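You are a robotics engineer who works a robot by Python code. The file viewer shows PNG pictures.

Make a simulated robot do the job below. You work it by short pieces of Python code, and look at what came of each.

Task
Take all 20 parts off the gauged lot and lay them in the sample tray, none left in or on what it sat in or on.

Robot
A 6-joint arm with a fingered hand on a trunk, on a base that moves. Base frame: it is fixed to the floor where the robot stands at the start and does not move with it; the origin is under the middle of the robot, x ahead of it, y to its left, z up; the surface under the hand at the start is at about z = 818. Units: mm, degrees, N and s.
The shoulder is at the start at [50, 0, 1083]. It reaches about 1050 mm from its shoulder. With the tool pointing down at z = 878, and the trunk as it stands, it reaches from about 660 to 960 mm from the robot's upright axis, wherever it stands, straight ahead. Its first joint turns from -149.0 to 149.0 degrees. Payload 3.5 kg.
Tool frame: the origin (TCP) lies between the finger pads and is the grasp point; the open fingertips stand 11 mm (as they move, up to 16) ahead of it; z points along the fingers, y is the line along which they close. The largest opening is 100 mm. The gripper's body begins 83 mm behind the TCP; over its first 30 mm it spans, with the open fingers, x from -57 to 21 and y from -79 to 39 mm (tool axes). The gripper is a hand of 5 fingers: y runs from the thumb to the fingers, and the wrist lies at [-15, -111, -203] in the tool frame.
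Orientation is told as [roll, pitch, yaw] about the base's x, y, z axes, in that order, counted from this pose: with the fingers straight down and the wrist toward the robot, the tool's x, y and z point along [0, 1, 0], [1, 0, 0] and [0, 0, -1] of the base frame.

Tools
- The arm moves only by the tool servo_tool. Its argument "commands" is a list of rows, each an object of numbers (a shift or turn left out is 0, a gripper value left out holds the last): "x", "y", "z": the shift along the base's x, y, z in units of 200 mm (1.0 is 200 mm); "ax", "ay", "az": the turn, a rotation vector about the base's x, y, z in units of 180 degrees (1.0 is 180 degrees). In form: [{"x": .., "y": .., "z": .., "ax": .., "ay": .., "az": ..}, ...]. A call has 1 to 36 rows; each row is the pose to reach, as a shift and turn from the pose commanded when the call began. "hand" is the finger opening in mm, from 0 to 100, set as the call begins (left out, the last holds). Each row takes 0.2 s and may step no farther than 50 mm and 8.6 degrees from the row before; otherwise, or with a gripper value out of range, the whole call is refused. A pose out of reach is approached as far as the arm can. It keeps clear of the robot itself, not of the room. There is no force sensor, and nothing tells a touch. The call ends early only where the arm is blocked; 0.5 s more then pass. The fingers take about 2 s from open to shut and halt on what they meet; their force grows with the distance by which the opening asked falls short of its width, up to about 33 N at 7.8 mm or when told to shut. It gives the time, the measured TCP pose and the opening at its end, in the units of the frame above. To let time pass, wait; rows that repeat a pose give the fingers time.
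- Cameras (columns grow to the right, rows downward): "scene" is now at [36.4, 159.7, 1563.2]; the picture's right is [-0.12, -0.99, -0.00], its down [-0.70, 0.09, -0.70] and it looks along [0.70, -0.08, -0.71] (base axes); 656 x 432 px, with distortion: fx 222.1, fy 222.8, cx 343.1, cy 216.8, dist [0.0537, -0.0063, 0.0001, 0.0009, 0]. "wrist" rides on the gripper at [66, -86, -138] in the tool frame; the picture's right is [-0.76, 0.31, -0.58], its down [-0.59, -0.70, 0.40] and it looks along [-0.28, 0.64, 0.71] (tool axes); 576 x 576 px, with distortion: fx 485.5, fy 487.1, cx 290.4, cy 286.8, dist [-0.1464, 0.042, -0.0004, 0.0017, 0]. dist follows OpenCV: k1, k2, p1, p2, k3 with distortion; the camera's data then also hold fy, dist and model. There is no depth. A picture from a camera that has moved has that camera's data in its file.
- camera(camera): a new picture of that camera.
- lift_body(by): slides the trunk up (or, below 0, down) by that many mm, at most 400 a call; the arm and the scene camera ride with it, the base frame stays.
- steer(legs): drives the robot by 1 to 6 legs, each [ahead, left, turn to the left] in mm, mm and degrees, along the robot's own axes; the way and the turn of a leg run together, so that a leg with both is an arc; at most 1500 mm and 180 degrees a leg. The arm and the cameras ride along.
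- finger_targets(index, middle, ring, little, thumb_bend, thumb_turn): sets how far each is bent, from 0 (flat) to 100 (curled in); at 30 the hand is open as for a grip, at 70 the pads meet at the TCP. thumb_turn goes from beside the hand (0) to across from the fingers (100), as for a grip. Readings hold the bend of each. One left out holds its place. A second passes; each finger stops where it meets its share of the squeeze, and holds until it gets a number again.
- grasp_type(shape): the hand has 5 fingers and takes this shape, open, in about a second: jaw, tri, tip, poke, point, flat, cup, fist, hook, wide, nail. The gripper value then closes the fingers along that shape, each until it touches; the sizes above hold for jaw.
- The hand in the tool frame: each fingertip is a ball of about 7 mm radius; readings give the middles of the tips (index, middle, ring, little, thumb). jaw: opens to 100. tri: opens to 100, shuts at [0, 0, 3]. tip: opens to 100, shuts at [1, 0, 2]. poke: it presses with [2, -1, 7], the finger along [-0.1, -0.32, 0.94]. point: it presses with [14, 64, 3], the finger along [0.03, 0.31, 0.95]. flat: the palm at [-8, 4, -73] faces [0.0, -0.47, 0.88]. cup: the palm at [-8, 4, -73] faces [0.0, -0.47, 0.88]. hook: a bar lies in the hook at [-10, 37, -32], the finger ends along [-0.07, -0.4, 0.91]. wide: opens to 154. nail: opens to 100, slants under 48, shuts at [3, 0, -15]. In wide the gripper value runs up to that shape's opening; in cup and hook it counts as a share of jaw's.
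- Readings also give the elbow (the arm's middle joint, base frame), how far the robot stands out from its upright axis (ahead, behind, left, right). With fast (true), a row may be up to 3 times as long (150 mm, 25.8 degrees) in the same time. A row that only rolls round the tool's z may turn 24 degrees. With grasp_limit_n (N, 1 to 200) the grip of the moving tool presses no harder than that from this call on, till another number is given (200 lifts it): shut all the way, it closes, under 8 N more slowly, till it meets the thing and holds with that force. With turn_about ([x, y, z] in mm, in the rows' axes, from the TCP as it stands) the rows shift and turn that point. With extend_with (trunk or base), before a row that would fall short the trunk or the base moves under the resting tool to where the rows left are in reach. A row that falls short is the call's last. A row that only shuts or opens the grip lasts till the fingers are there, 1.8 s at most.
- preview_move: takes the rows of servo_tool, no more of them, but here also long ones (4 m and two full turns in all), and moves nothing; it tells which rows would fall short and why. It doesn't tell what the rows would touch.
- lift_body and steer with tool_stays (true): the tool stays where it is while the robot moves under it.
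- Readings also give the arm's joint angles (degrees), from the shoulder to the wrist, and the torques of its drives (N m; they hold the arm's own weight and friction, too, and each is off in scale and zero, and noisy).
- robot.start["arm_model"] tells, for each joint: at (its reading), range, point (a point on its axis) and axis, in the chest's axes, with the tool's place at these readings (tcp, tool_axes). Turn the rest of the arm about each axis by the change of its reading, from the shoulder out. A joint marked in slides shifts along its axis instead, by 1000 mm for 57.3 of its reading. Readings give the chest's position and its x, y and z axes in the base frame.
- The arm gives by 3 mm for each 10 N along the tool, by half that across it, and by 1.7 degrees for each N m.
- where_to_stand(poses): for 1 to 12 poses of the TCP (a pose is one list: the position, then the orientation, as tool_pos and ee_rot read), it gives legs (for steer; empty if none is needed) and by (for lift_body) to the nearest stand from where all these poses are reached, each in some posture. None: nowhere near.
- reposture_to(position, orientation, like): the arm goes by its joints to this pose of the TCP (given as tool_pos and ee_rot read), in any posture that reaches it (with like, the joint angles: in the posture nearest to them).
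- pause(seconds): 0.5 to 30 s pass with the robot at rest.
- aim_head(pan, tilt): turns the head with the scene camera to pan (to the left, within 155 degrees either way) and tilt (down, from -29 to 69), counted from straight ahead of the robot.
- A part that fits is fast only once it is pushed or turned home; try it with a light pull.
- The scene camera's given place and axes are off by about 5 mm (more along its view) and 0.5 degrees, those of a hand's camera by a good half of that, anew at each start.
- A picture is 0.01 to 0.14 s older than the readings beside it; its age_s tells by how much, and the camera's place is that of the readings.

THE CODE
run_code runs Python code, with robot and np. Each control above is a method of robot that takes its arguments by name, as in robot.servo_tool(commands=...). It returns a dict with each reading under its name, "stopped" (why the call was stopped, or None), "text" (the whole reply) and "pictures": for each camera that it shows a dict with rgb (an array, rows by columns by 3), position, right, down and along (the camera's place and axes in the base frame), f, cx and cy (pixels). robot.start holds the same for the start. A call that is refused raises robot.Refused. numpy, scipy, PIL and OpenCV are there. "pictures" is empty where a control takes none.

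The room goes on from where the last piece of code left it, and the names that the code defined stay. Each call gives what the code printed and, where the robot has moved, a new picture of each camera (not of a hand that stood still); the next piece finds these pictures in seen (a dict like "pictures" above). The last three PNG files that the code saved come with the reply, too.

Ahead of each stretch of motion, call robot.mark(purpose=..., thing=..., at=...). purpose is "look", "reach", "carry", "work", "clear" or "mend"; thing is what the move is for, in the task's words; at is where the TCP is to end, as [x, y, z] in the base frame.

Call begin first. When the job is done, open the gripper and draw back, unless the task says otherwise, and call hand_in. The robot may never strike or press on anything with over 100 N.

Request:
begin()

```text
The code runs in /workdir/runs/start0.
t: 0.0
tool_pos: [527.8, -358.2, 1027.1]
ee_rot: [-0.1, -0.1, 0.1]
finger_gap: 99.8
shape: jaw
bend: [30.0, 30.0, 30.0, 30.0, 30.0, 98.0]
fingertips: [[5.5, 54.5, 0.2], [-10.7, 56.9, 4.2], [-27.7, 56.9, -0.1], [-43.1, 53.6, -20.8], [-0.8, -58.5, 2.3]]
joint angles: [45.5, 105.5, 0.0, 3.7, 25.9, -78.9, -44.4]
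joint torques: [-1.8, 10.91, -0.34, 9.0, 0.77, 0.57, 0.15]
elbow: [351.9, -304.1, 1198.8]
trunk travel left (down, up): [-578.0, 132.0]
robot x, y, heading: [0.0, -1.9, 0.0]
stands out: [599.0, 310.0, 310.0, 426.0]
chest position: [-1.3, -0.5, 1083.1]
chest axes: [[1.0, 0.0, 0.001], [0.0, 1.0, 0.0002], [-0.001, -0.0002, 1.0]]
head pan, tilt: [-6.9, 45.2]
at 0 s; pictures: scene, wrist
```

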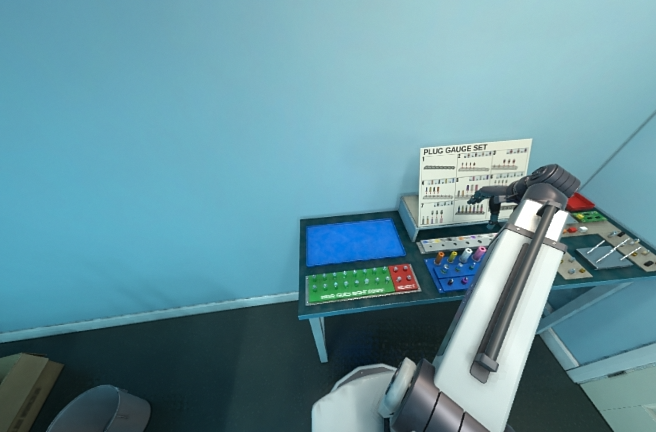

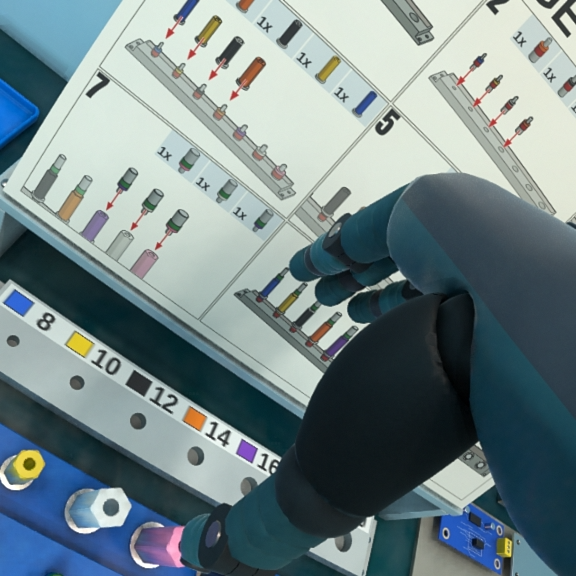

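```python
import cv2, numpy as np
from PIL import Image
print(robot.start.keys())
for k,v in robot.start.items():
    if k not in('pictures','text'): print(k,v)
p=robot.start['pictures']
for c in p:
    print(c,{k:v for k,v in p[c].items() if k!='rgb'})
im=p['scene']['rgb']
def crop(im,x0,y0,x1,y1,s,name):
    c=im[y0:y1,x0:x1]
    c=cv2.resize(c,None,fx=s,fy=s,interpolation=cv2.INTER_CUBIC)
    Image.fromarray(c).save(name)
crop(im,290,200,500,330,6,'a.png')
crop(im,480,130,656,300,6,'b.png')
```

```text
dict_keys(['stopped', 'text', 't', 'tool_pos', 'ee_rot', 'finger_gap', 'shape', 'bend', 'fingertips', 'joint angles', 'joint torques', 'elbow', 'trunk travel left (down, up)', 'robot x, y, heading', 'stands out', 'chest position', 'chest axes', 'head pan, tilt', 'pictures', 'arm_model'])
stopped None
t 0.0
tool_pos [527.8, -358.2, 1027.1]
ee_rot [-0.1, -0.1, 0.1]
finger_gap 99.8
shape jaw
bend [30.0, 30.0, 30.0, 30.0, 30.0, 98.0]
fingertips [[5.5, 54.5, 0.2], [-10.7, 56.9, 4.2], [-27.7, 56.9, -0.1], [-43.1, 53.6, -20.8], [-0.8, -58.5, 2.3]]
joint angles [45.5, 105.5, 0.0, 3.7, 25.9, -78.9, -44.4]
joint torques [-1.8, 10.91, -0.34, 9.0, 0.77, 0.57, 0.15]
elbow [351.9, -304.1, 1198.8]
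trunk travel left (down, up) [-578.0, 132.0]
robot x, y, heading [0.0, -1.9, 0.0]
stands out [599.0, 310.0, 310.0, 426.0]
chest position [-1.3, -0.5, 1083.1]
chest axes [[1.0, 0.0, 0.001], [0.0, 1.0, 0.0002], [-0.001, -0.0002, 1.0]]
head pan, tilt [-6.9, 45.2]
arm_model {'at': [45.47, 105.53, 0.0, 3.68, 25.93, -78.87, -44.42], 'range': [[-147.0, 147.0], [38.0, 138.0], [0.0, 0.0], [0.0, 19.0], [-164.0, 164.0], [-115.0, 115.0], [-172.0, 172.0]], 'point': [[50.9, 0.2, -129.7], [51.1, 0.2, 0.3], [294.4, -247.1, 96.4], [351.4, -304.9, 118.9], [351.4, -304.9, 118.9], [419.0, -373.6, 145.6], [458.1, -373.6, 93.7]], 'axis': [[-0.001, -0.0002, -1.0], [-0.7128, -0.7013, 0.0008], [0.0, 0.0, 0.0], [0.676, -0.6868, 0.2671], [0.676, -0.6868, 0.2671], [-0.5594, -0.7142, -0.4206], [0.6011, -0.0002, -0.7992]], 'slides': [False, False, False, True, False, False, False], 'tcp': [530.0, -358.6, -57.4], 'tool_axes': [[0.0001, 1.0, -0.0001], [1.0, -0.0001, -0.0009], [-0.0009, -0.0001, -1.0]]}
scene {'position': array([  36.4,  159.7, 1563.2]), 'right': array([-1.195e-01, -9.928e-01, -3.000e-04]), 'down': array([-0.7042,  0.085 , -0.7049]), 'along': array([ 0.6999, -0.084 , -0.7093]), 'f': 222.1, 'cx': 343.1, 'cy': 216.8, 'fy': 222.8, 'dist': array([ 0.0537, -0.0063,  0.0001,  0.0009,  0.    ]), 'model': 'radial', 'age_s': 0.02}
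wrist {'position': array([ 442.2, -293.3, 1164.6]), 'right': array([ 0.3057, -0.7569,  0.5776]), 'down': array([-0.7023, -0.589 , -0.4001]), 'along': array([ 0.643 , -0.2833, -0.7115]), 'f': 485.5, 'cx': 290.4, 'cy': 286.8, 'fy': 487.1, 'dist': array([-0.1464,  0.042 , -0.0004,  0.0017,  0.    ]), 'model': 'radial', 'age_s': 0.025}
at 0 s; pictures: a.png, b.png
```

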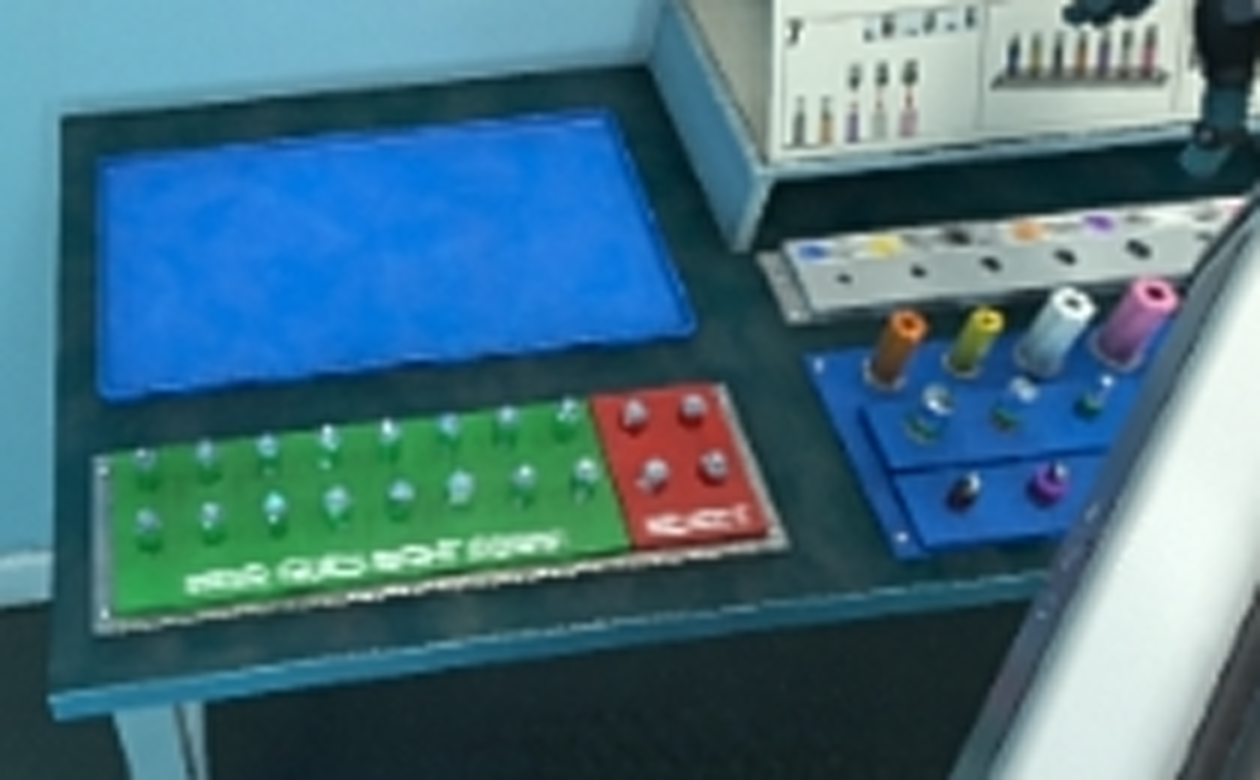

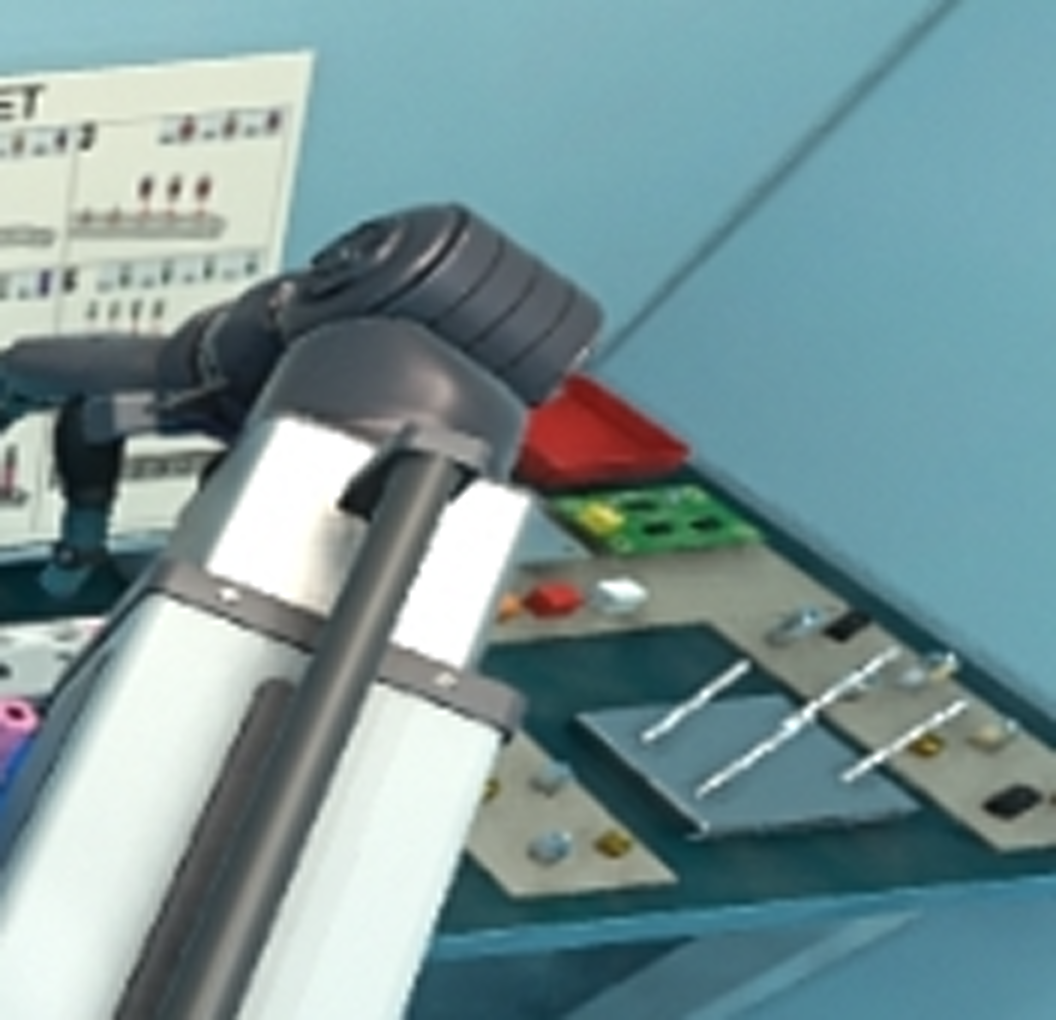

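```python
def K(c): return np.array([[c['f'],0,c['cx']],[0,c.get('fy',c['f']),c['cy']],[0,0,1.]])
def ray(c,u,v):
    p=cv2.undistortPointsIter(np.array([[[u,v]]],float),K(c),np.array(c['dist'],float),None,None,(3,100,1e-9))[0,0]
    d=p[0]*np.array(c['right'])+p[1]*np.array(c['down'])+np.array(c['along'])
    return d/np.linalg.norm(d)
def hit(c,u,v,z):
    d=ray(c,u,v);o=np.array(c['position']);return o+d*(z-o[2])/d[2]
def proj(c,P):
    P=np.atleast_2d(np.array(P,float))-np.array(c['position'])
    Q=np.stack([P@c['right'],P@c['down'],P@c['along']],1)
    return cv2.projectPoints(Q,np.zeros(3),np.zeros(3),K(c),np.array(c['dist'],float))[0][:,0]
s=p['scene']
def up(u,v,x0=290,y0=200,sc=6): return x0+(u+.5)/sc-.5,y0+(v+.5)/sc-.5
for n,(u,v),z in [('tray',(98,160),825),('tray',(610,112),825),('tray',(695,328),825),('tray',(100,400),825),('plate',(95,457),822),('plate',(725,383),822),('plate',(788,545),822),('plate',(95,630),822),('tbl',(52,697),818),('tbl',(62,118),818),('tbl',(1040,578),818),('riser',(740,250),818),('riser',(648,68),818)]:
    print(n,hit(s,*up(u,v),z).round())
heads=[(144,460),(205,454),(267,447),(328,439),(389,432),(449,426),(508,418),(569,410),(633,411),(691,406),(147,522),(210,515),(274,506),(337,498),(400,491),(460,484),(524,477),(585,469),(654,469),(713,463)]
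for h in heads: print(hit(s,*up(*h),850).round())
```

```text
tray [726. 245. 825.]
tray [ 729. -148.  825.]
tray [ 526. -150.  825.]
tray [518. 244. 825.]
plate [479. 248. 822.]
plate [ 485. -156.  822.]
plate [ 375. -156.  822.]
plate [372. 247. 822.]
tbl [340. 271. 818.]
tbl [780. 274. 818.]
tbl [ 342. -292.  818.]
riser [ 592. -205.  818.]
riser [ 780. -195.  818.]
[457. 215. 850.]
[456. 179. 850.]
[457. 142. 850.]
[458. 105. 850.]
[458.  68. 850.]
[458.  31. 850.]
[459.  -6. 850.]
[460. -44. 850.]
[455. -82. 850.]
[ 454. -118.  850.]
[417. 215. 850.]
[417. 179. 850.]
[418. 141. 850.]
[419. 105. 850.]
[419.  68. 850.]
[419.  32. 850.]
[419.  -6. 850.]
[420. -43. 850.]
[416. -83. 850.]
[ 416. -119.  850.]
at 0 s; pictures: none, as the robot has not moved
```

```python
poses=[[418,215,845,0,0,0],[418,-119,845,0,0,0],[418,50,845,0,0,0],[418,50,930,0,0,0],[620,215,850,0,0,0],[620,-119,850,0,0,0],[620,50,930,0,0,0]]
r=robot.where_to_stand(poses=poses);print(r['text'])
r=robot.camera(camera='scene');print(r['text'])
```

```text
legs: None
by: None
taken
at 0 s; pictures: scene, wrist
```

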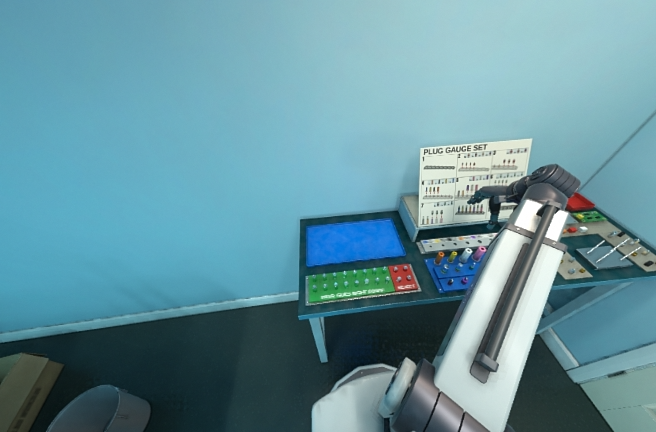

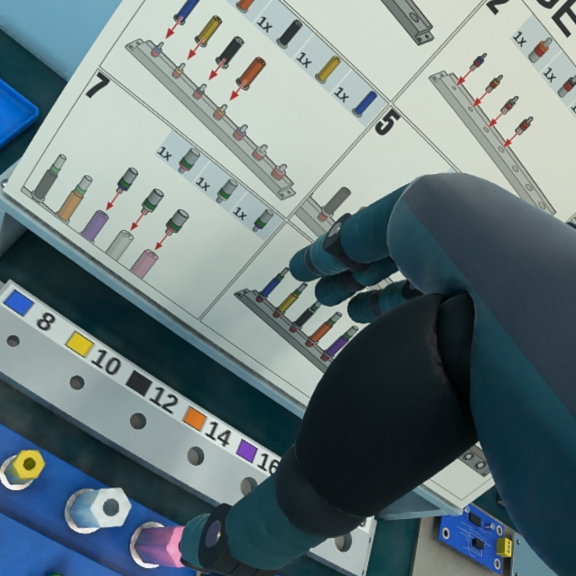

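```python
for poses in ([[418,50,845,0,0,0]],[[418,215,845,0,0,0],[418,-119,845,0,0,0]],[[418,50,845,0,0,0],[600,50,850,0,0,0]],[[418,215,845,0,0,0],[418,-119,845,0,0,0],[418,50,845,0,0,0],[570,200,850,0,0,0],[570,-100,850,0,0,0]]):
    r=robot.where_to_stand(poses=poses);print(r['text'])
def rows_to(cur,tgt):
    d=(np.array(tgt)-np.array(cur))/200
    return dict(x=d[0],y=d[1],z=d[2])
cur=robot.start['tool_pos']
for x in (600,640,660,680,720,900,940,960,980):
    r=robot.preview_move(commands=[rows_to(cur,[x,0,845])]);print(x,r['text'])
```

```text
legs: [[-225.0, 0.0, 0.0]]
by: 0.0
legs: [[-225.0, 0.0, 0.0]]
by: 0.0
legs: [[-150.0, -225.0, 0.0]]
by: 0.0
legs: [[-225.0, 0.0, 0.0]]
by: 0.0
600 would fall short: row 1 (row 1: joint 3 at its end (1 is at the shoulder); short by 285.0 mm and 0.0 degrees; the last pose is in reach with the trunk moved by -250.0 mm; with extend_with the robot looks for a place from which the rows are in reach)
fingertips at the last pose, as now bent (base frame): [[656.0, 5.0, 844.0], [658.0, -12.0, 840.0], [658.0, -29.0, 844.0], [654.0, -44.0, 865.0], [543.0, -1.0, 841.0]]
640 would fall short: row 1 (row 1: joint 3 at its end (1 is at the shoulder); short by 262.0 mm and 0.0 degrees; the last pose is in reach with the trunk moved by 50.0 mm; with extend_with the robot looks for a place from which the rows are in reach)
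fingertips at the last pose, as now bent (base frame): [[696.0, 5.0, 844.0], [698.0, -12.0, 840.0], [698.0, -29.0, 844.0], [694.0, -44.0, 865.0], [583.0, -1.0, 841.0]]
660 would fall short: row 1 (row 1: joint 3 at its end (1 is at the shoulder); short by 235.0 mm and 0.0 degrees; another posture of the arm reaches the last pose; with extend_with the robot looks for a place from which the rows are in reach)
fingertips at the last pose, as now bent (base frame): [[716.0, 5.0, 844.0], [718.0, -12.0, 840.0], [718.0, -29.0, 844.0], [714.0, -44.0, 865.0], [603.0, -1.0, 841.0]]
680 every row is in reach
fingertips at the last pose, as now bent (base frame): [[736.0, 5.0, 844.0], [738.0, -12.0, 840.0], [738.0, -29.0, 844.0], [734.0, -44.0, 865.0], [623.0, -1.0, 841.0]]
720 every row is in reach
fingertips at the last pose, as now bent (base frame): [[776.0, 5.0, 844.0], [778.0, -12.0, 840.0], [778.0, -29.0, 844.0], [774.0, -44.0, 865.0], [663.0, -1.0, 841.0]]
900 every row is in reach
fingertips at the last pose, as now bent (base frame): [[956.0, 5.0, 844.0], [958.0, -12.0, 840.0], [958.0, -29.0, 844.0], [954.0, -44.0, 865.0], [843.0, -1.0, 841.0]]
940 every row is in reach
fingertips at the last pose, as now bent (base frame): [[996.0, 5.0, 844.0], [998.0, -12.0, 840.0], [998.0, -29.0, 844.0], [994.0, -44.0, 865.0], [883.0, -1.0, 841.0]]
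960 every row is in reach
fingertips at the last pose, as now bent (base frame): [[1016.0, 5.0, 844.0], [1018.0, -12.0, 840.0], [1018.0, -29.0, 844.0], [1014.0, -44.0, 865.0], [903.0, -1.0, 841.0]]
980 would fall short: row 1 (row 1: joint 3 at its end (1 is at the shoulder); short by 5.0 mm and 0.0 degrees; no clear posture reaches the last pose from here; it does with the base 100.0 mm ahead and 0.0 to the left; it does with the tool turned by [0.0, -30.0, 0.0] degrees about the base axes; with extend_with the robot looks for a place from which the rows are in reach)
fingertips at the last pose, as now bent (base frame): [[1036.0, 5.0, 844.0], [1038.0, -12.0, 840.0], [1038.0, -29.0, 844.0], [1034.0, -44.0, 865.0], [923.0, -1.0, 841.0]]
at 0 s; pictures: scene, wrist
```

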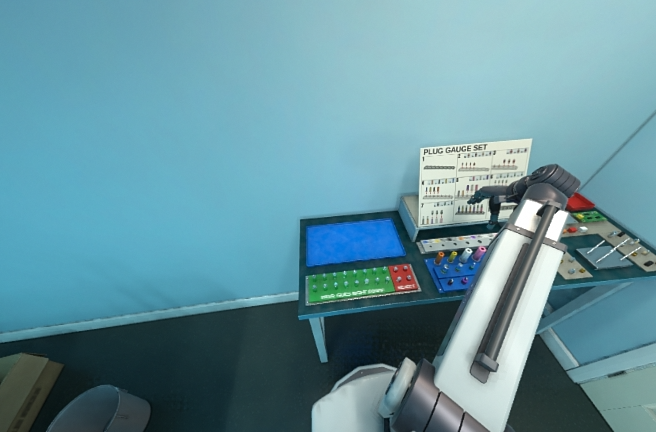

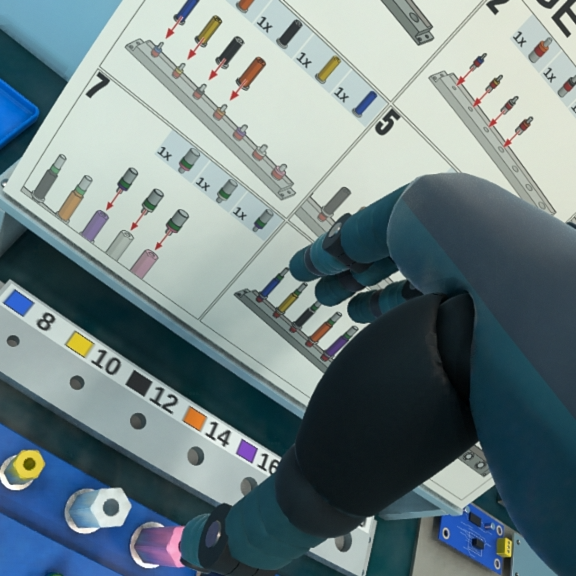

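```python
robot.mark(purpose="look",thing="floor behind the robot",at=list(robot.start['tool_pos']))
r=robot.aim_head(pan=150,tilt=55);print(r['text'])
```

```text
t: 2.8
tool_pos: [527.7, -358.5, 1027.2]
ee_rot: [-0.1, -0.1, 0.1]
finger_gap: 99.8
shape: jaw
bend: [30.0, 30.0, 30.0, 30.0, 30.0, 98.0]
fingertips: [[5.5, 54.5, 0.2], [-10.7, 56.9, 4.2], [-27.7, 56.9, -0.1], [-43.1, 53.6, -20.8], [-0.8, -58.5, 2.3]]
joint angles: [45.5, 105.5, 0.0, 3.7, 26.0, -78.9, -44.5]
joint torques: [-1.8, 10.75, 0.02, 8.93, 0.73, 0.55, 0.11]
elbow: [351.9, -304.1, 1198.8]
trunk travel left (down, up): [-578.0, 132.0]
robot x, y, heading: [0.0, -1.9, 0.0]
stands out: [599.0, 310.0, 310.0, 427.0]
chest position: [-1.3, -0.5, 1083.1]
chest axes: [[1.0, 0.0, 0.001], [0.0, 1.0, 0.0002], [-0.001, -0.0002, 1.0]]
head pan, tilt: [150.0, 55.0]
at 3 s; pictures: scene, wrist
```

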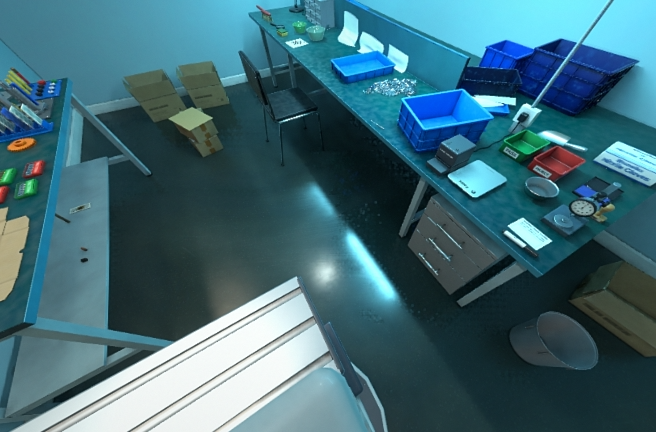

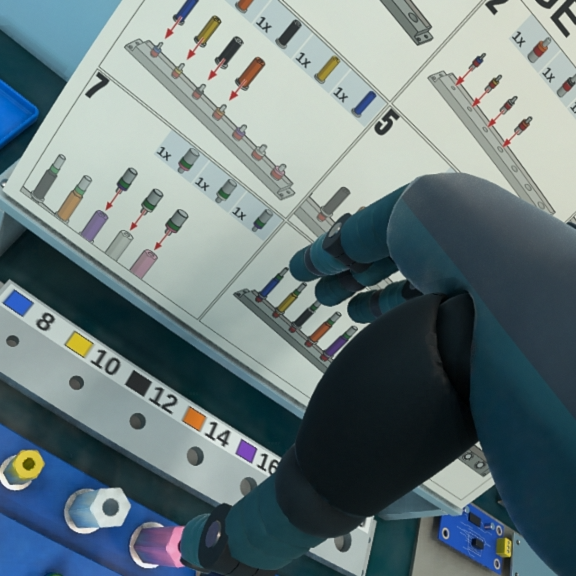

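```python
sb=seen['scene']
print({k:v for k,v in sb.items() if k!='rgb'})
for n,u,v,z in [('benchL corner',33,325,818),('benchL far',70,80,818),('benchL corner',33,325,750),('benchL corner',33,325,900),('foot',172,345,0),('foot2',150,175,0),('benchR corner',537,277,818),('benchR',420,175,818),('footR',460,304,0),('footR2',402,236,0),('bucket',540,365,0)]:
    print(n,hit(sb,u,v,z).round())
crop(sb['rgb'],380,30,656,290,4,'a.png')
```

```text
{'position': array([-110.8,  206.8, 1549.6]), 'right': array([5.003e-01, 8.659e-01, 7.000e-04]), 'down': array([ 0.7096, -0.4096, -0.5733]), 'along': array([-0.4961,  0.2873, -0.8193]), 'f': 222.1, 'cx': 343.1, 'cy': 216.8, 'fy': 222.8, 'dist': array([ 0.0537, -0.0063,  0.0001,  0.0009,  0.    ]), 'model': 'radial', 'age_s': 0.018}
benchL corner [-671. -486.  818.]
benchL far [-2316.  -500.   818.]
benchL corner [-723. -550.  750.]
benchL corner [-608. -408.  900.]
foot [-758. -585.    0.]
foot2 [-2374.  -587.     0.]
benchR corner [-29. 893. 818.]
benchR [-580.  885.  818.]
footR [ -61. 1066.    0.]
footR2 [-652. 1065.    0.]
bucket [ 378. 1200.    0.]
at 3 s; pictures: a.png
```

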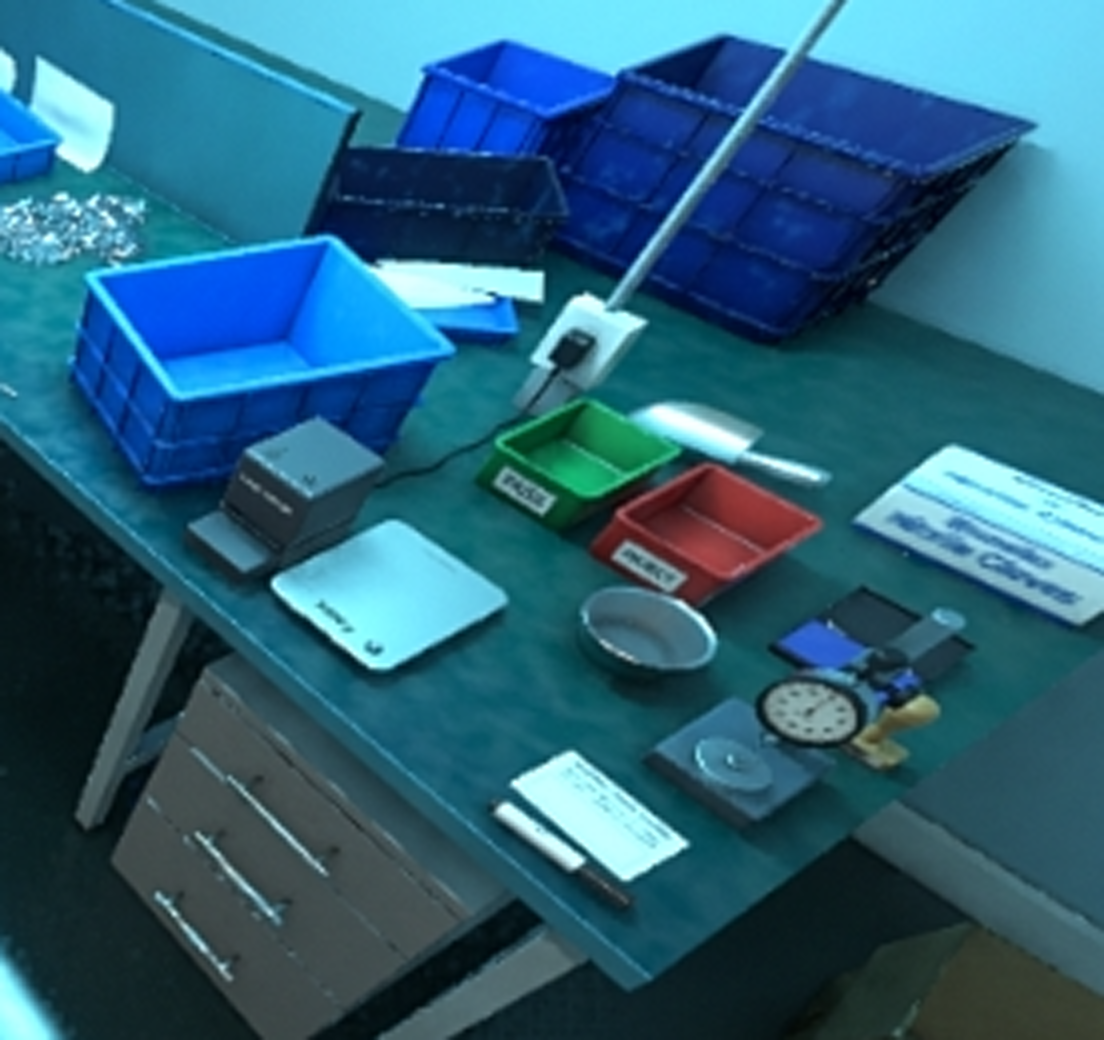

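```python
robot.mark(purpose="reach",thing="parts on the gauged lot",at=[238,-318,1027])
r=robot.aim_head(pan=-10,tilt=45)
r=robot.steer(legs=[[-290,40,0]]);print(r['text'])
```

```text
t: 7.8
tool_pos: [236.1, -321.9, 1025.7]
ee_rot: [0.1, -0.1, -0.2]
finger_gap: 99.8
shape: jaw
bend: [30.0, 30.0, 30.0, 30.0, 30.0, 98.0]
fingertips: [[5.5, 54.5, 0.2], [-10.7, 56.9, 4.2], [-27.7, 56.9, -0.1], [-43.1, 53.6, -20.8], [-0.8, -58.5, 2.3]]
joint angles: [45.4, 105.4, 0.0, 3.7, 25.9, -78.8, -44.4]
joint torques: [-1.89, 11.07, 0.25, 8.63, 0.83, 0.51, 0.09]
elbow: [58.8, -266.7, 1202.7]
trunk travel left (down, up): [-578.0, 132.0]
robot x, y, heading: [-290.7, 40.6, -0.4]
stands out: [600.0, 320.0, 310.0, 427.0]
chest position: [-290.7, 40.4, 1081.9]
chest axes: [[1.0, -0.0033, 0.0005], [0.0033, 1.0, 0.0003], [-0.0005, -0.0003, 1.0]]
head pan, tilt: [-9.9, 45.1]
at 8 s; pictures: scene, wrist
```

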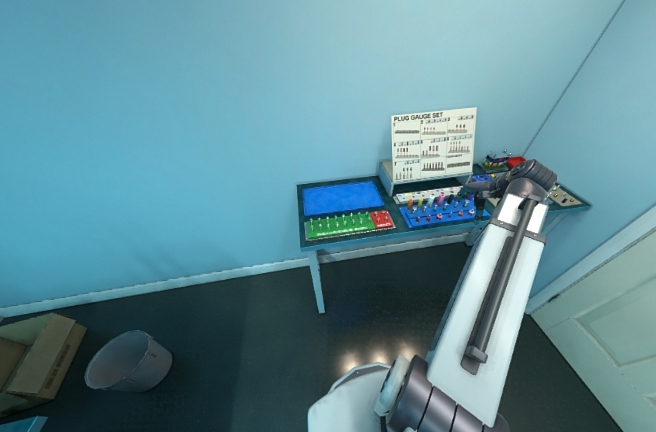

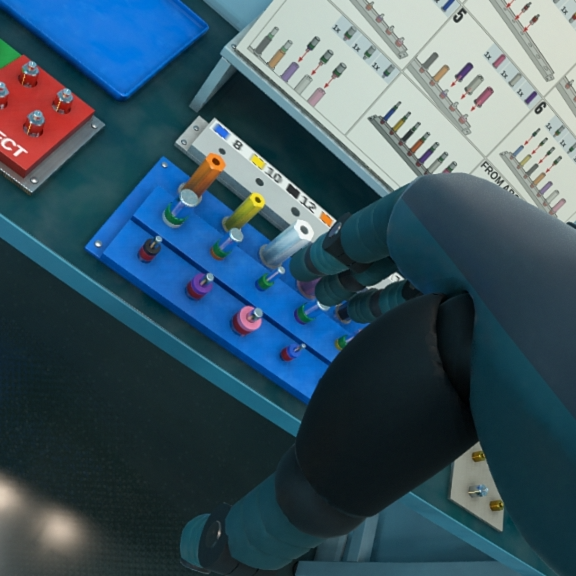

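```python
w1=seen['wrist'];s1=seen['scene']
crop(w1['rgb'],0,30,140,210,6,'a.png')
crop(s1['rgb'],290,165,430,260,8,'b.png')
def tri(obs):
    A=np.zeros((3,3));b=np.zeros(3)
    for c,u,v in obs:
        d=ray(c,u,v);M=np.eye(3)-np.outer(d,d);A+=M;b+=M@np.array(c['position'])
    P=np.linalg.solve(A,b)
    return P,[np.round(proj(c,P)[0]-[u,v],1) for c,u,v in obs]
print(tri([(w1,66,95),(s,*up(691,406))]))
print(tri([(w1,37,116),(s,*up(713,463))]))
print(tri([(w1,31,68),(s,*up(633,411))]))
```

```text
(array([ 461.55194693, -123.21060669,  836.75589797]), [array([ 0.6, -0.4]), array([-0. ,  0.2])])
(array([ 421.40804774, -123.23211771,  838.61141429]), [array([ 0.4, -0.3]), array([-0. ,  0.1])])
(array([461.8972181 , -86.39555985, 836.4754218 ]), [array([ 1. , -0.6]), array([-0.1,  0.3])])
at 8 s; pictures: a.png, b.png
```

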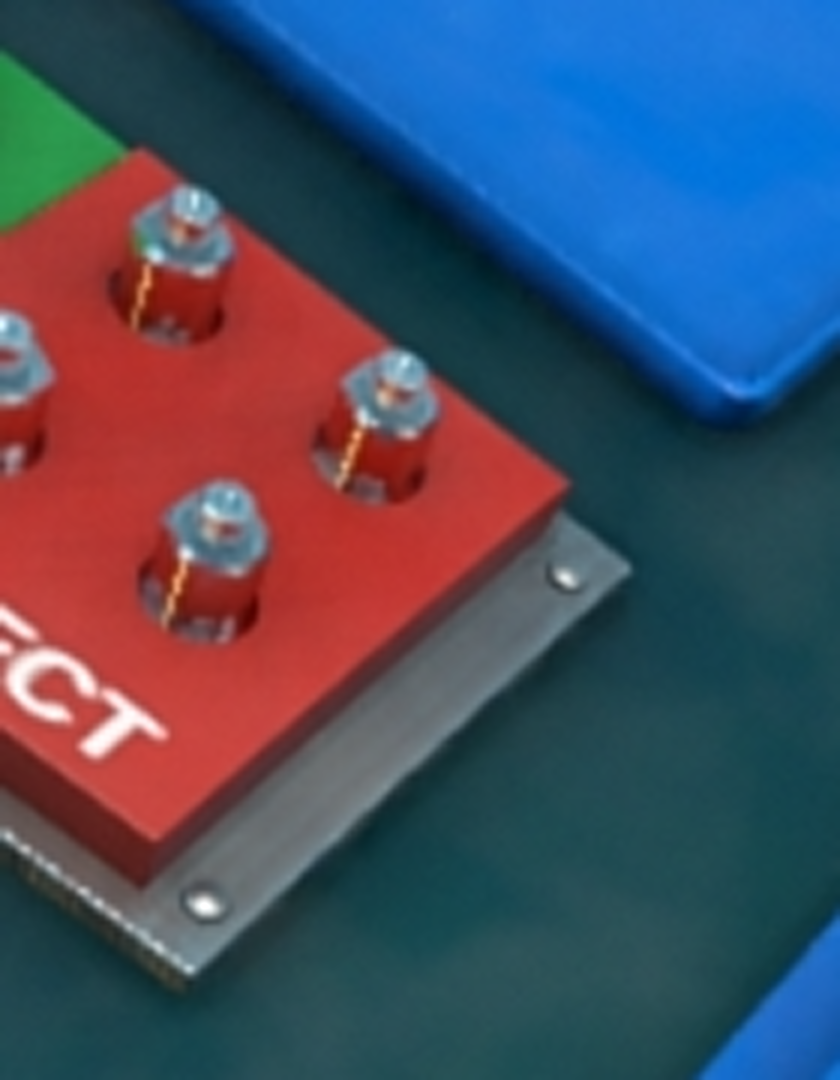

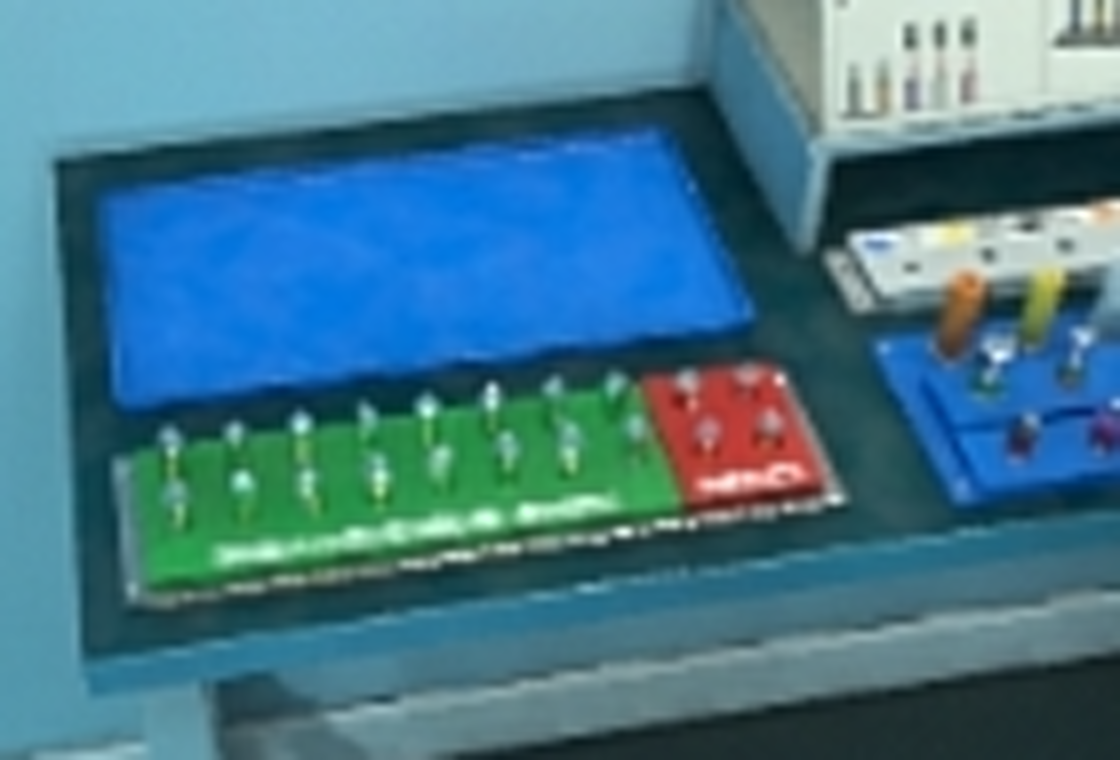

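```python
from scipy.spatial.transform import Rotation as Rot, Slerp
R0=np.array([[0,1,0],[1,0,0],[0,0,-1.]]).T
class S: pass
st=S(); st.p=np.array(r['tool_pos'],float); st.R=Rot.from_euler('xyz',r['ee_rot'],degrees=True); st.last=r
def E(rot): return Rot.from_euler('xyz',rot,degrees=True)
def mkrows(poses):
    rows=[]
    for P,Rr in poses:
        d=(np.array(P)-st.p)/200; a=(Rr*st.R.inv()).as_rotvec(degrees=True)/180
        rows.append(dict(x=float(d[0]),y=float(d[1]),z=float(d[2]),ax=float(a[0]),ay=float(a[1]),az=float(a[2])))
    return rows
def line(P,rot=None,step=40,p0=None,R_0=None,n=None):
    p0=st.p if p0 is None else np.array(p0,float); R_0=st.R if R_0 is None else R_0
    R1=R_0 if rot is None else E(rot); P=np.array(P,float)
    ang=np.degrees((R1*R_0.inv()).magnitude())
    if n is None: n=max(1,int(np.ceil(max(np.linalg.norm(P-p0)/step,ang/7.5))))
    sl=Slerp([0,1],Rot.concatenate([R_0,R1]))
    return [(p0+(P-p0)*i/n,sl(i/n)) for i in range(1,n+1)]
def run(poses,**kw):
    r=robot.servo_tool(commands=mkrows(poses),**kw)
    st.p=np.array(poses[-1][0],float); st.R=poses[-1][1]; st.last=r
    if r['stopped']: print('STOPPED',r['stopped'],r['text'])
    return r
def show(r): print('t',r['t'],'pos',r['tool_pos'],'rot',r['ee_rot'],'gap',r['finger_gap'],'err',np.round(np.array(r['tool_pos'])-st.p,1))
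path=line([400,-115,950],[0,0,0])
print(robot.preview_move(commands=mkrows(path))['text'])
robot.mark(purpose="reach",thing="first part on the gauged lot",at=[400,-115,950])
r=robot.grasp_type(shape='tip');print(r['text'])
r=run(path,hand=30);print(r['text'])
print(r['pictures'].keys())
```

```text
every row is in reach
fingertips at the last pose, as now bent (base frame): [[457.0, -107.0, 950.0], [459.0, -124.0, 946.0], [459.0, -141.0, 950.0], [455.0, -156.0, 971.0], [344.0, -113.0, 947.0]]
t: 8.7
tool_pos: [237.5, -319.3, 1026.5]
ee_rot: [0.1, -0.1, -0.2]
finger_gap: 99.9
shape: tip
bend: [30.0, 87.0, 90.0, 91.0, 29.0, 98.0]
fingertips: [[2.0, 55.0, -0.1], [-8.7, -8.4, -25.6], [-24.6, -14.7, -34.5], [-35.9, -12.9, -40.7], [-0.8, -58.5, 2.3]]
joint angles: [45.5, 105.5, 0.0, 3.7, 26.0, -78.9, -44.4]
joint torques: [-2.12, 11.17, -0.05, 8.92, 0.63, 0.52, 0.1]
elbow: [58.9, -267.6, 1202.6]
trunk travel left (down, up): [-578.0, 132.0]
robot x, y, heading: [-290.4, 40.6, -0.4]
stands out: [592.0, 321.0, 310.0, 427.0]
chest position: [-290.9, 40.5, 1081.9]
chest axes: [[1.0, -0.0032, 0.001], [0.0032, 1.0, 0.0002], [-0.001, -0.0002, 1.0]]
head pan, tilt: [-9.9, 45.1]
t: 11.2
tool_pos: [402.5, -112.3, 950.0]
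ee_rot: [0.1, -0.1, -0.2]
finger_gap: 30.8
shape: tip
bend: [57.0, 91.0, 94.0, 96.0, 59.0, 100.0]
fingertips: [[0.1, 22.3, 3.8], [-9.3, -12.2, -33.6], [-23.3, -16.7, -41.6], [-32.9, -16.0, -48.7], [-0.3, -23.5, 2.5]]
joint angles: [17.4, 97.2, 0.0, 4.7, 11.8, -61.9, -19.6]
joint torques: [-1.23, 11.88, -0.14, 4.8, 0.44, 0.63, 0.04]
elbow: [197.3, -97.4, 1143.3]
joints allow a turn about the tool's z of: [130.0, -50.0]
trunk travel left (down, up): [-578.0, 132.0]
robot x, y, heading: [-290.4, 40.6, -0.4]
stands out: [734.0, 321.0, 310.0, 310.0]
chest position: [-290.7, 42.1, 1081.9]
chest axes: [[1.0, -0.0032, 0.0006], [0.0032, 1.0, -0.0003], [-0.0006, 0.0003, 1.0]]
head pan, tilt: [-9.9, 45.1]
dict_keys([])
at 11 s; pictures: scene, wrist
```

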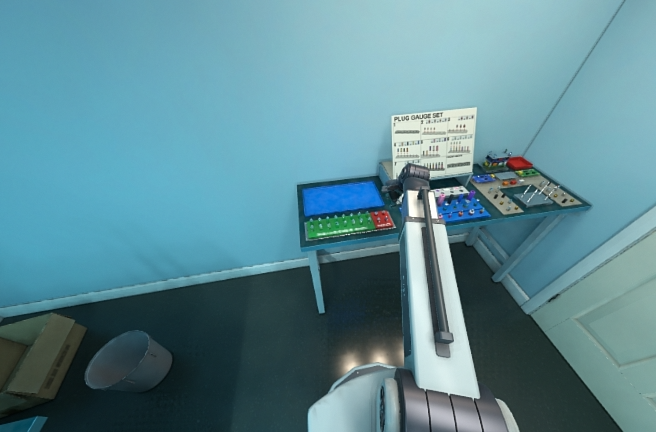

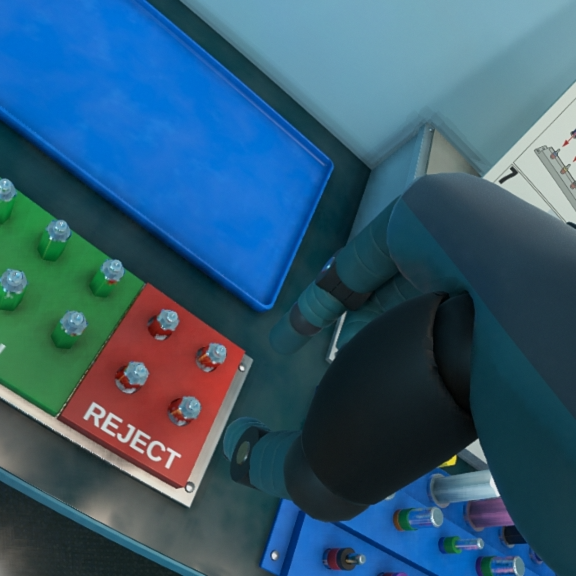

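```python
w2=seen['wrist']
print({k:v for k,v in w2.items() if k!='rgb'})
crop(w2['rgb'],100,280,260,440,7,'a.png')
crop(w2['rgb'],0,165,150,365,6,'b.png')
crop(w2['rgb'],160,400,240,520,7,'c.png')
```

```text
{'position': array([ 316.2,  -47. , 1088.4]), 'right': array([ 0.3026, -0.7574,  0.5787]), 'down': array([-0.7051, -0.5864, -0.3987]), 'along': array([ 0.6413, -0.2874, -0.7115]), 'f': 485.5, 'cx': 290.4, 'cy': 286.8, 'fy': 487.1, 'dist': array([-0.1464,  0.042 , -0.0004,  0.0017,  0.    ]), 'model': 'radial', 'age_s': 0.03}
at 11 s; pictures: a.png, b.png, c.png
```

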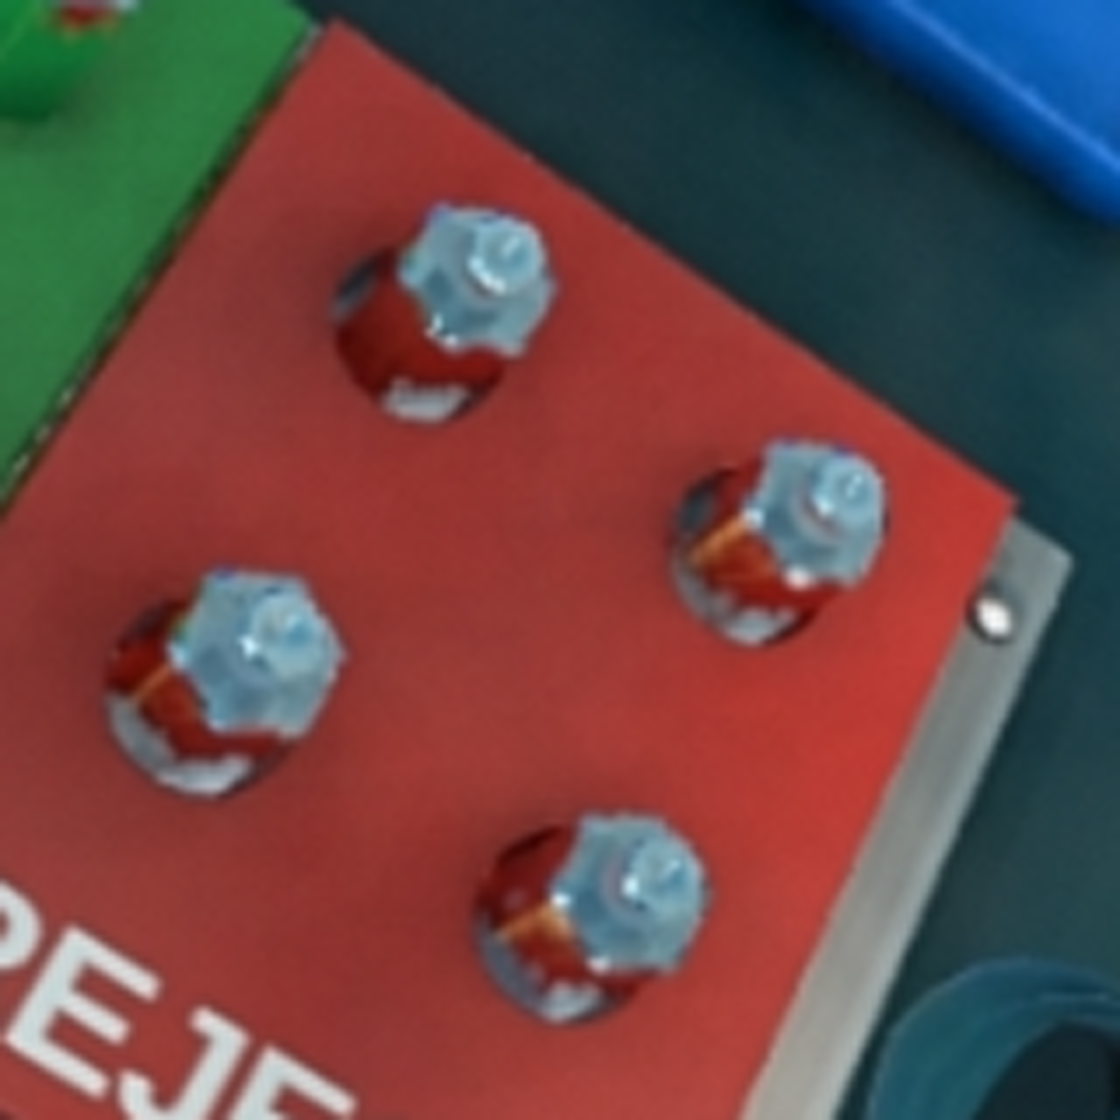

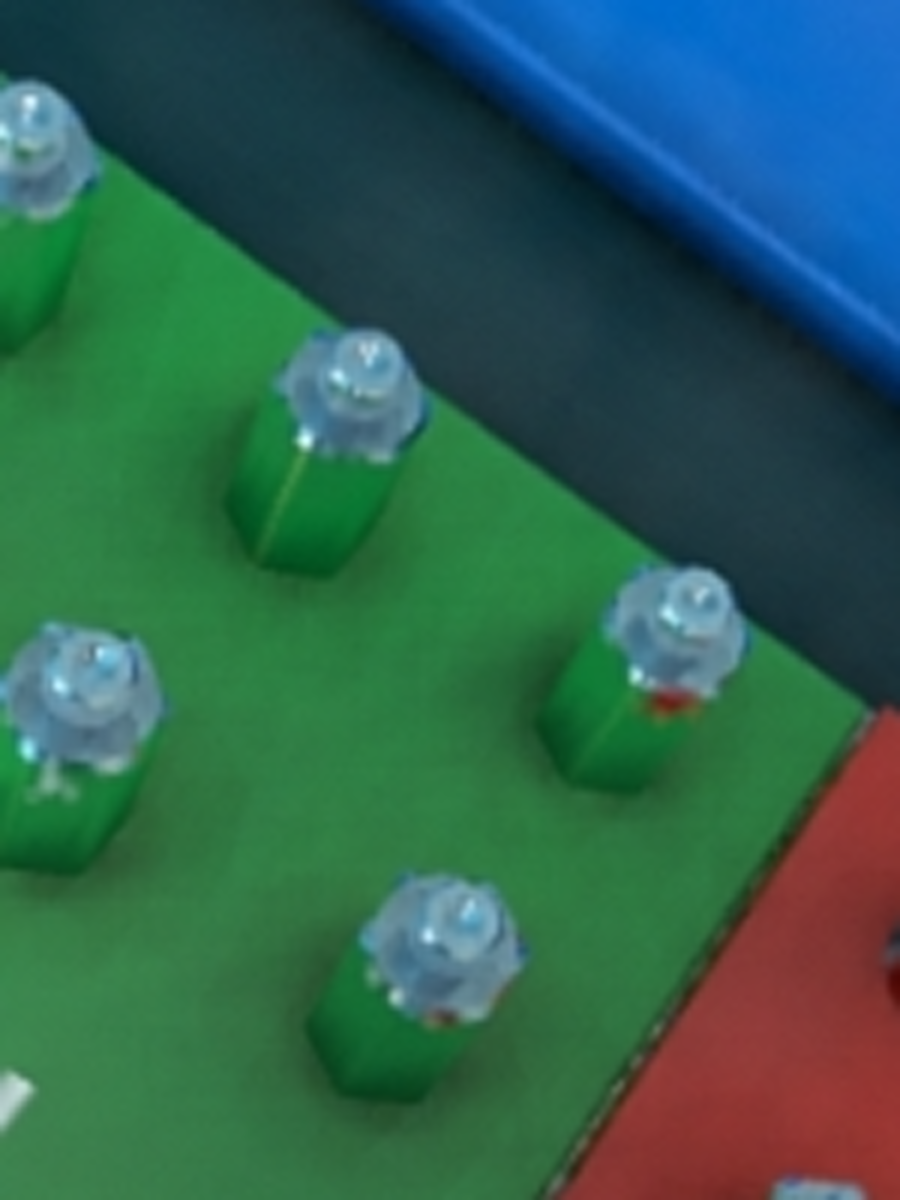

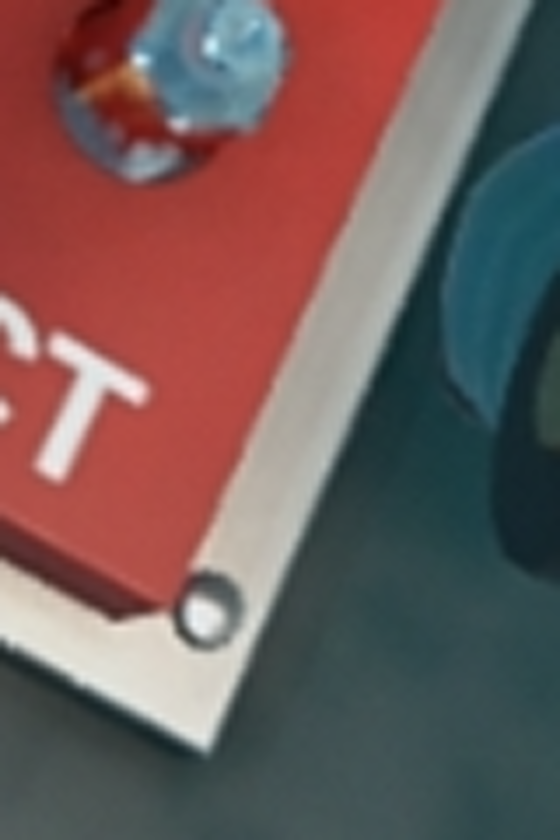

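```python
U1=lambda u,v:(w1,*up(u,v,0,30,6))
U2=lambda u,v:(w2,*up(u,v,100,280,7))
U2c=lambda u,v:(w2,*up(u,v,160,400,7))
U2b=lambda u,v:(w2,*up(u,v,0,165,6))
for n,o in [('blk FR',[U1(570,485),U2(1017,500)]),('blk FL',[U1(140,148),U2(335,18)]),('blk NR',[U1(157,843),U2c(168,605)]),
 ('base FR',[U1(631,570),U2(1072,560)]),('base NR',[U1(195,972),U2c(208,752)]),
 ('stud FR',[U1(403,368),U2(845,487)]),('stud NR',[U1(228,500),U2(662,868)]),('stud FL',[U1(195,205),U2(510,252)]),
 ('hex FR',[U1(391,405),U2(817,513)]),('hex NR',[U1(218,535),U2(632,893)]),('hex FL',[U1(183,240),U2(477,280)]),
 ('tray NR',[(w1,123,97),(w2,266,308)]),('tray FR',[(w1,207,27),(w2,332,163)])]:
    P,e=tri(o);print(n,P.round(1),e)
```

```text
blk FR [ 486.4 -143.3  818.4] [array([ 0.9, -0.6]), array([-1.2,  0.8])]
blk FL [484.9 -63.4 820.1] [array([ 1.2, -0.6]), array([-1.7,  0.9])]
blk NR [ 388.7 -143.6  817. ] [array([ 1.4, -0.6]), array([-1.8,  1.1])]
base FR [ 492.1 -155.8  806. ] [array([ 1. , -0.6]), array([-1.2,  0.8])]
base NR [ 382.8 -156.3  806. ] [array([ 1.1, -0.5]), array([-1.4,  0.8])]
stud FR [ 465.1 -121.3  837.9] [array([ 0.9, -0.5]), array([-1.2,  0.7])]
stud NR [ 425.8 -121.5  838. ] [array([ 1.3, -0.6]), array([-1.7,  1. ])]
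stud FL [464.2 -85.2 839.1] [array([ 1.2, -0.6]), array([-1.6,  0.9])]
hex FR [ 464.9 -121.9  831. ] [array([ 1.3, -0.7]), array([-1.7,  1.1])]
hex NR [ 425.2 -122.   831.6] [array([ 1.4, -0.6]), array([-1.8,  1.1])]
hex FL [464.1 -85.1 832.1] [array([ 1.3, -0.6]), array([-1.7,  1. ])]
tray NR [ 534.7 -147.9  808.9] [array([ 0.7, -0.5]), array([-0.9,  0.7])]
tray FR [ 734.5 -146.8  811.3] [array([ 0.7, -0.7]), array([-0.9,  0.8])]
at 11 s; pictures: none, as the robot has not moved
```

```python
def toolT(r): return np.array(r['tool_pos'],float), E(r['ee_rot']).as_matrix()@R0
def overlay(c,r,box,sc,name,extra=[]):
    x0,y0,x1,y1=box
    im=cv2.resize(c['rgb'][y0:y1,x0:x1],None,fx=sc,fy=sc,interpolation=cv2.INTER_CUBIC).copy()
    im=(255*(im/255.)**0.7).astype(np.uint8)
    t,Rm=toolT(r)
    for i in (0,4):
        P=t+Rm@np.array(r['fingertips'][i]);d=P-c['position'];d/=np.linalg.norm(d)
        a=np.cross(d,[0,0,1]);a/=np.linalg.norm(a);b=np.cross(d,a)
        pts=proj(c,[P+7*(a*np.cos(q)+b*np.sin(q)) for q in np.linspace(0,6.283,40)])
        for u,v in pts: cv2.circle(im,(int((u-x0+.5)*sc),int((v-y0+.5)*sc)),1,(255,255,0),-1)
    for P in extra:
        u,v=proj(c,P)[0];cv2.circle(im,(int((u-x0+.5)*sc),int((v-y0+.5)*sc)),3,(255,0,255),-1)
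    Image.fromarray(im).save(name)
r2=st.last
overlay(w2,r2,(200,290,360,490),5,'a.png')
overlay(robot.start['pictures']['wrist'],robot.start,(270,220,370,320),7,'b.png')
r1=dict(tool_pos=[236.1,-321.9,1025.7],ee_rot=[0.1,-0.1,-0.2],fingertips=robot.start['fingertips'])
overlay(w1,r1,(160,490,260,576),7,'c.png')
for c,rr in((w2,r2),(w1,r1),(p['wrist'],robot.start)):
    t,Rm=toolT(rr);print(Rm.T@(c['position']-t),Rm.T@c['right'],Rm.T@c['along'])
```

```text
[  65.24007661  -86.28572853 -138.43715345] [-0.75532887  0.30625153 -0.57948555] [-0.28640302  0.64105653  0.71212116]
[  68.44371319  -84.89813099 -137.72913809] [-0.756428    0.30765135 -0.57718502] [-0.28390705  0.64054554  0.71342463]
[  64.80895949  -85.24648496 -137.7623155 ] [-0.75843841  0.30538613 -0.57574503] [-0.28317763  0.64126179  0.71311562]
at 11 s; pictures: a.png, b.png, c.png
```

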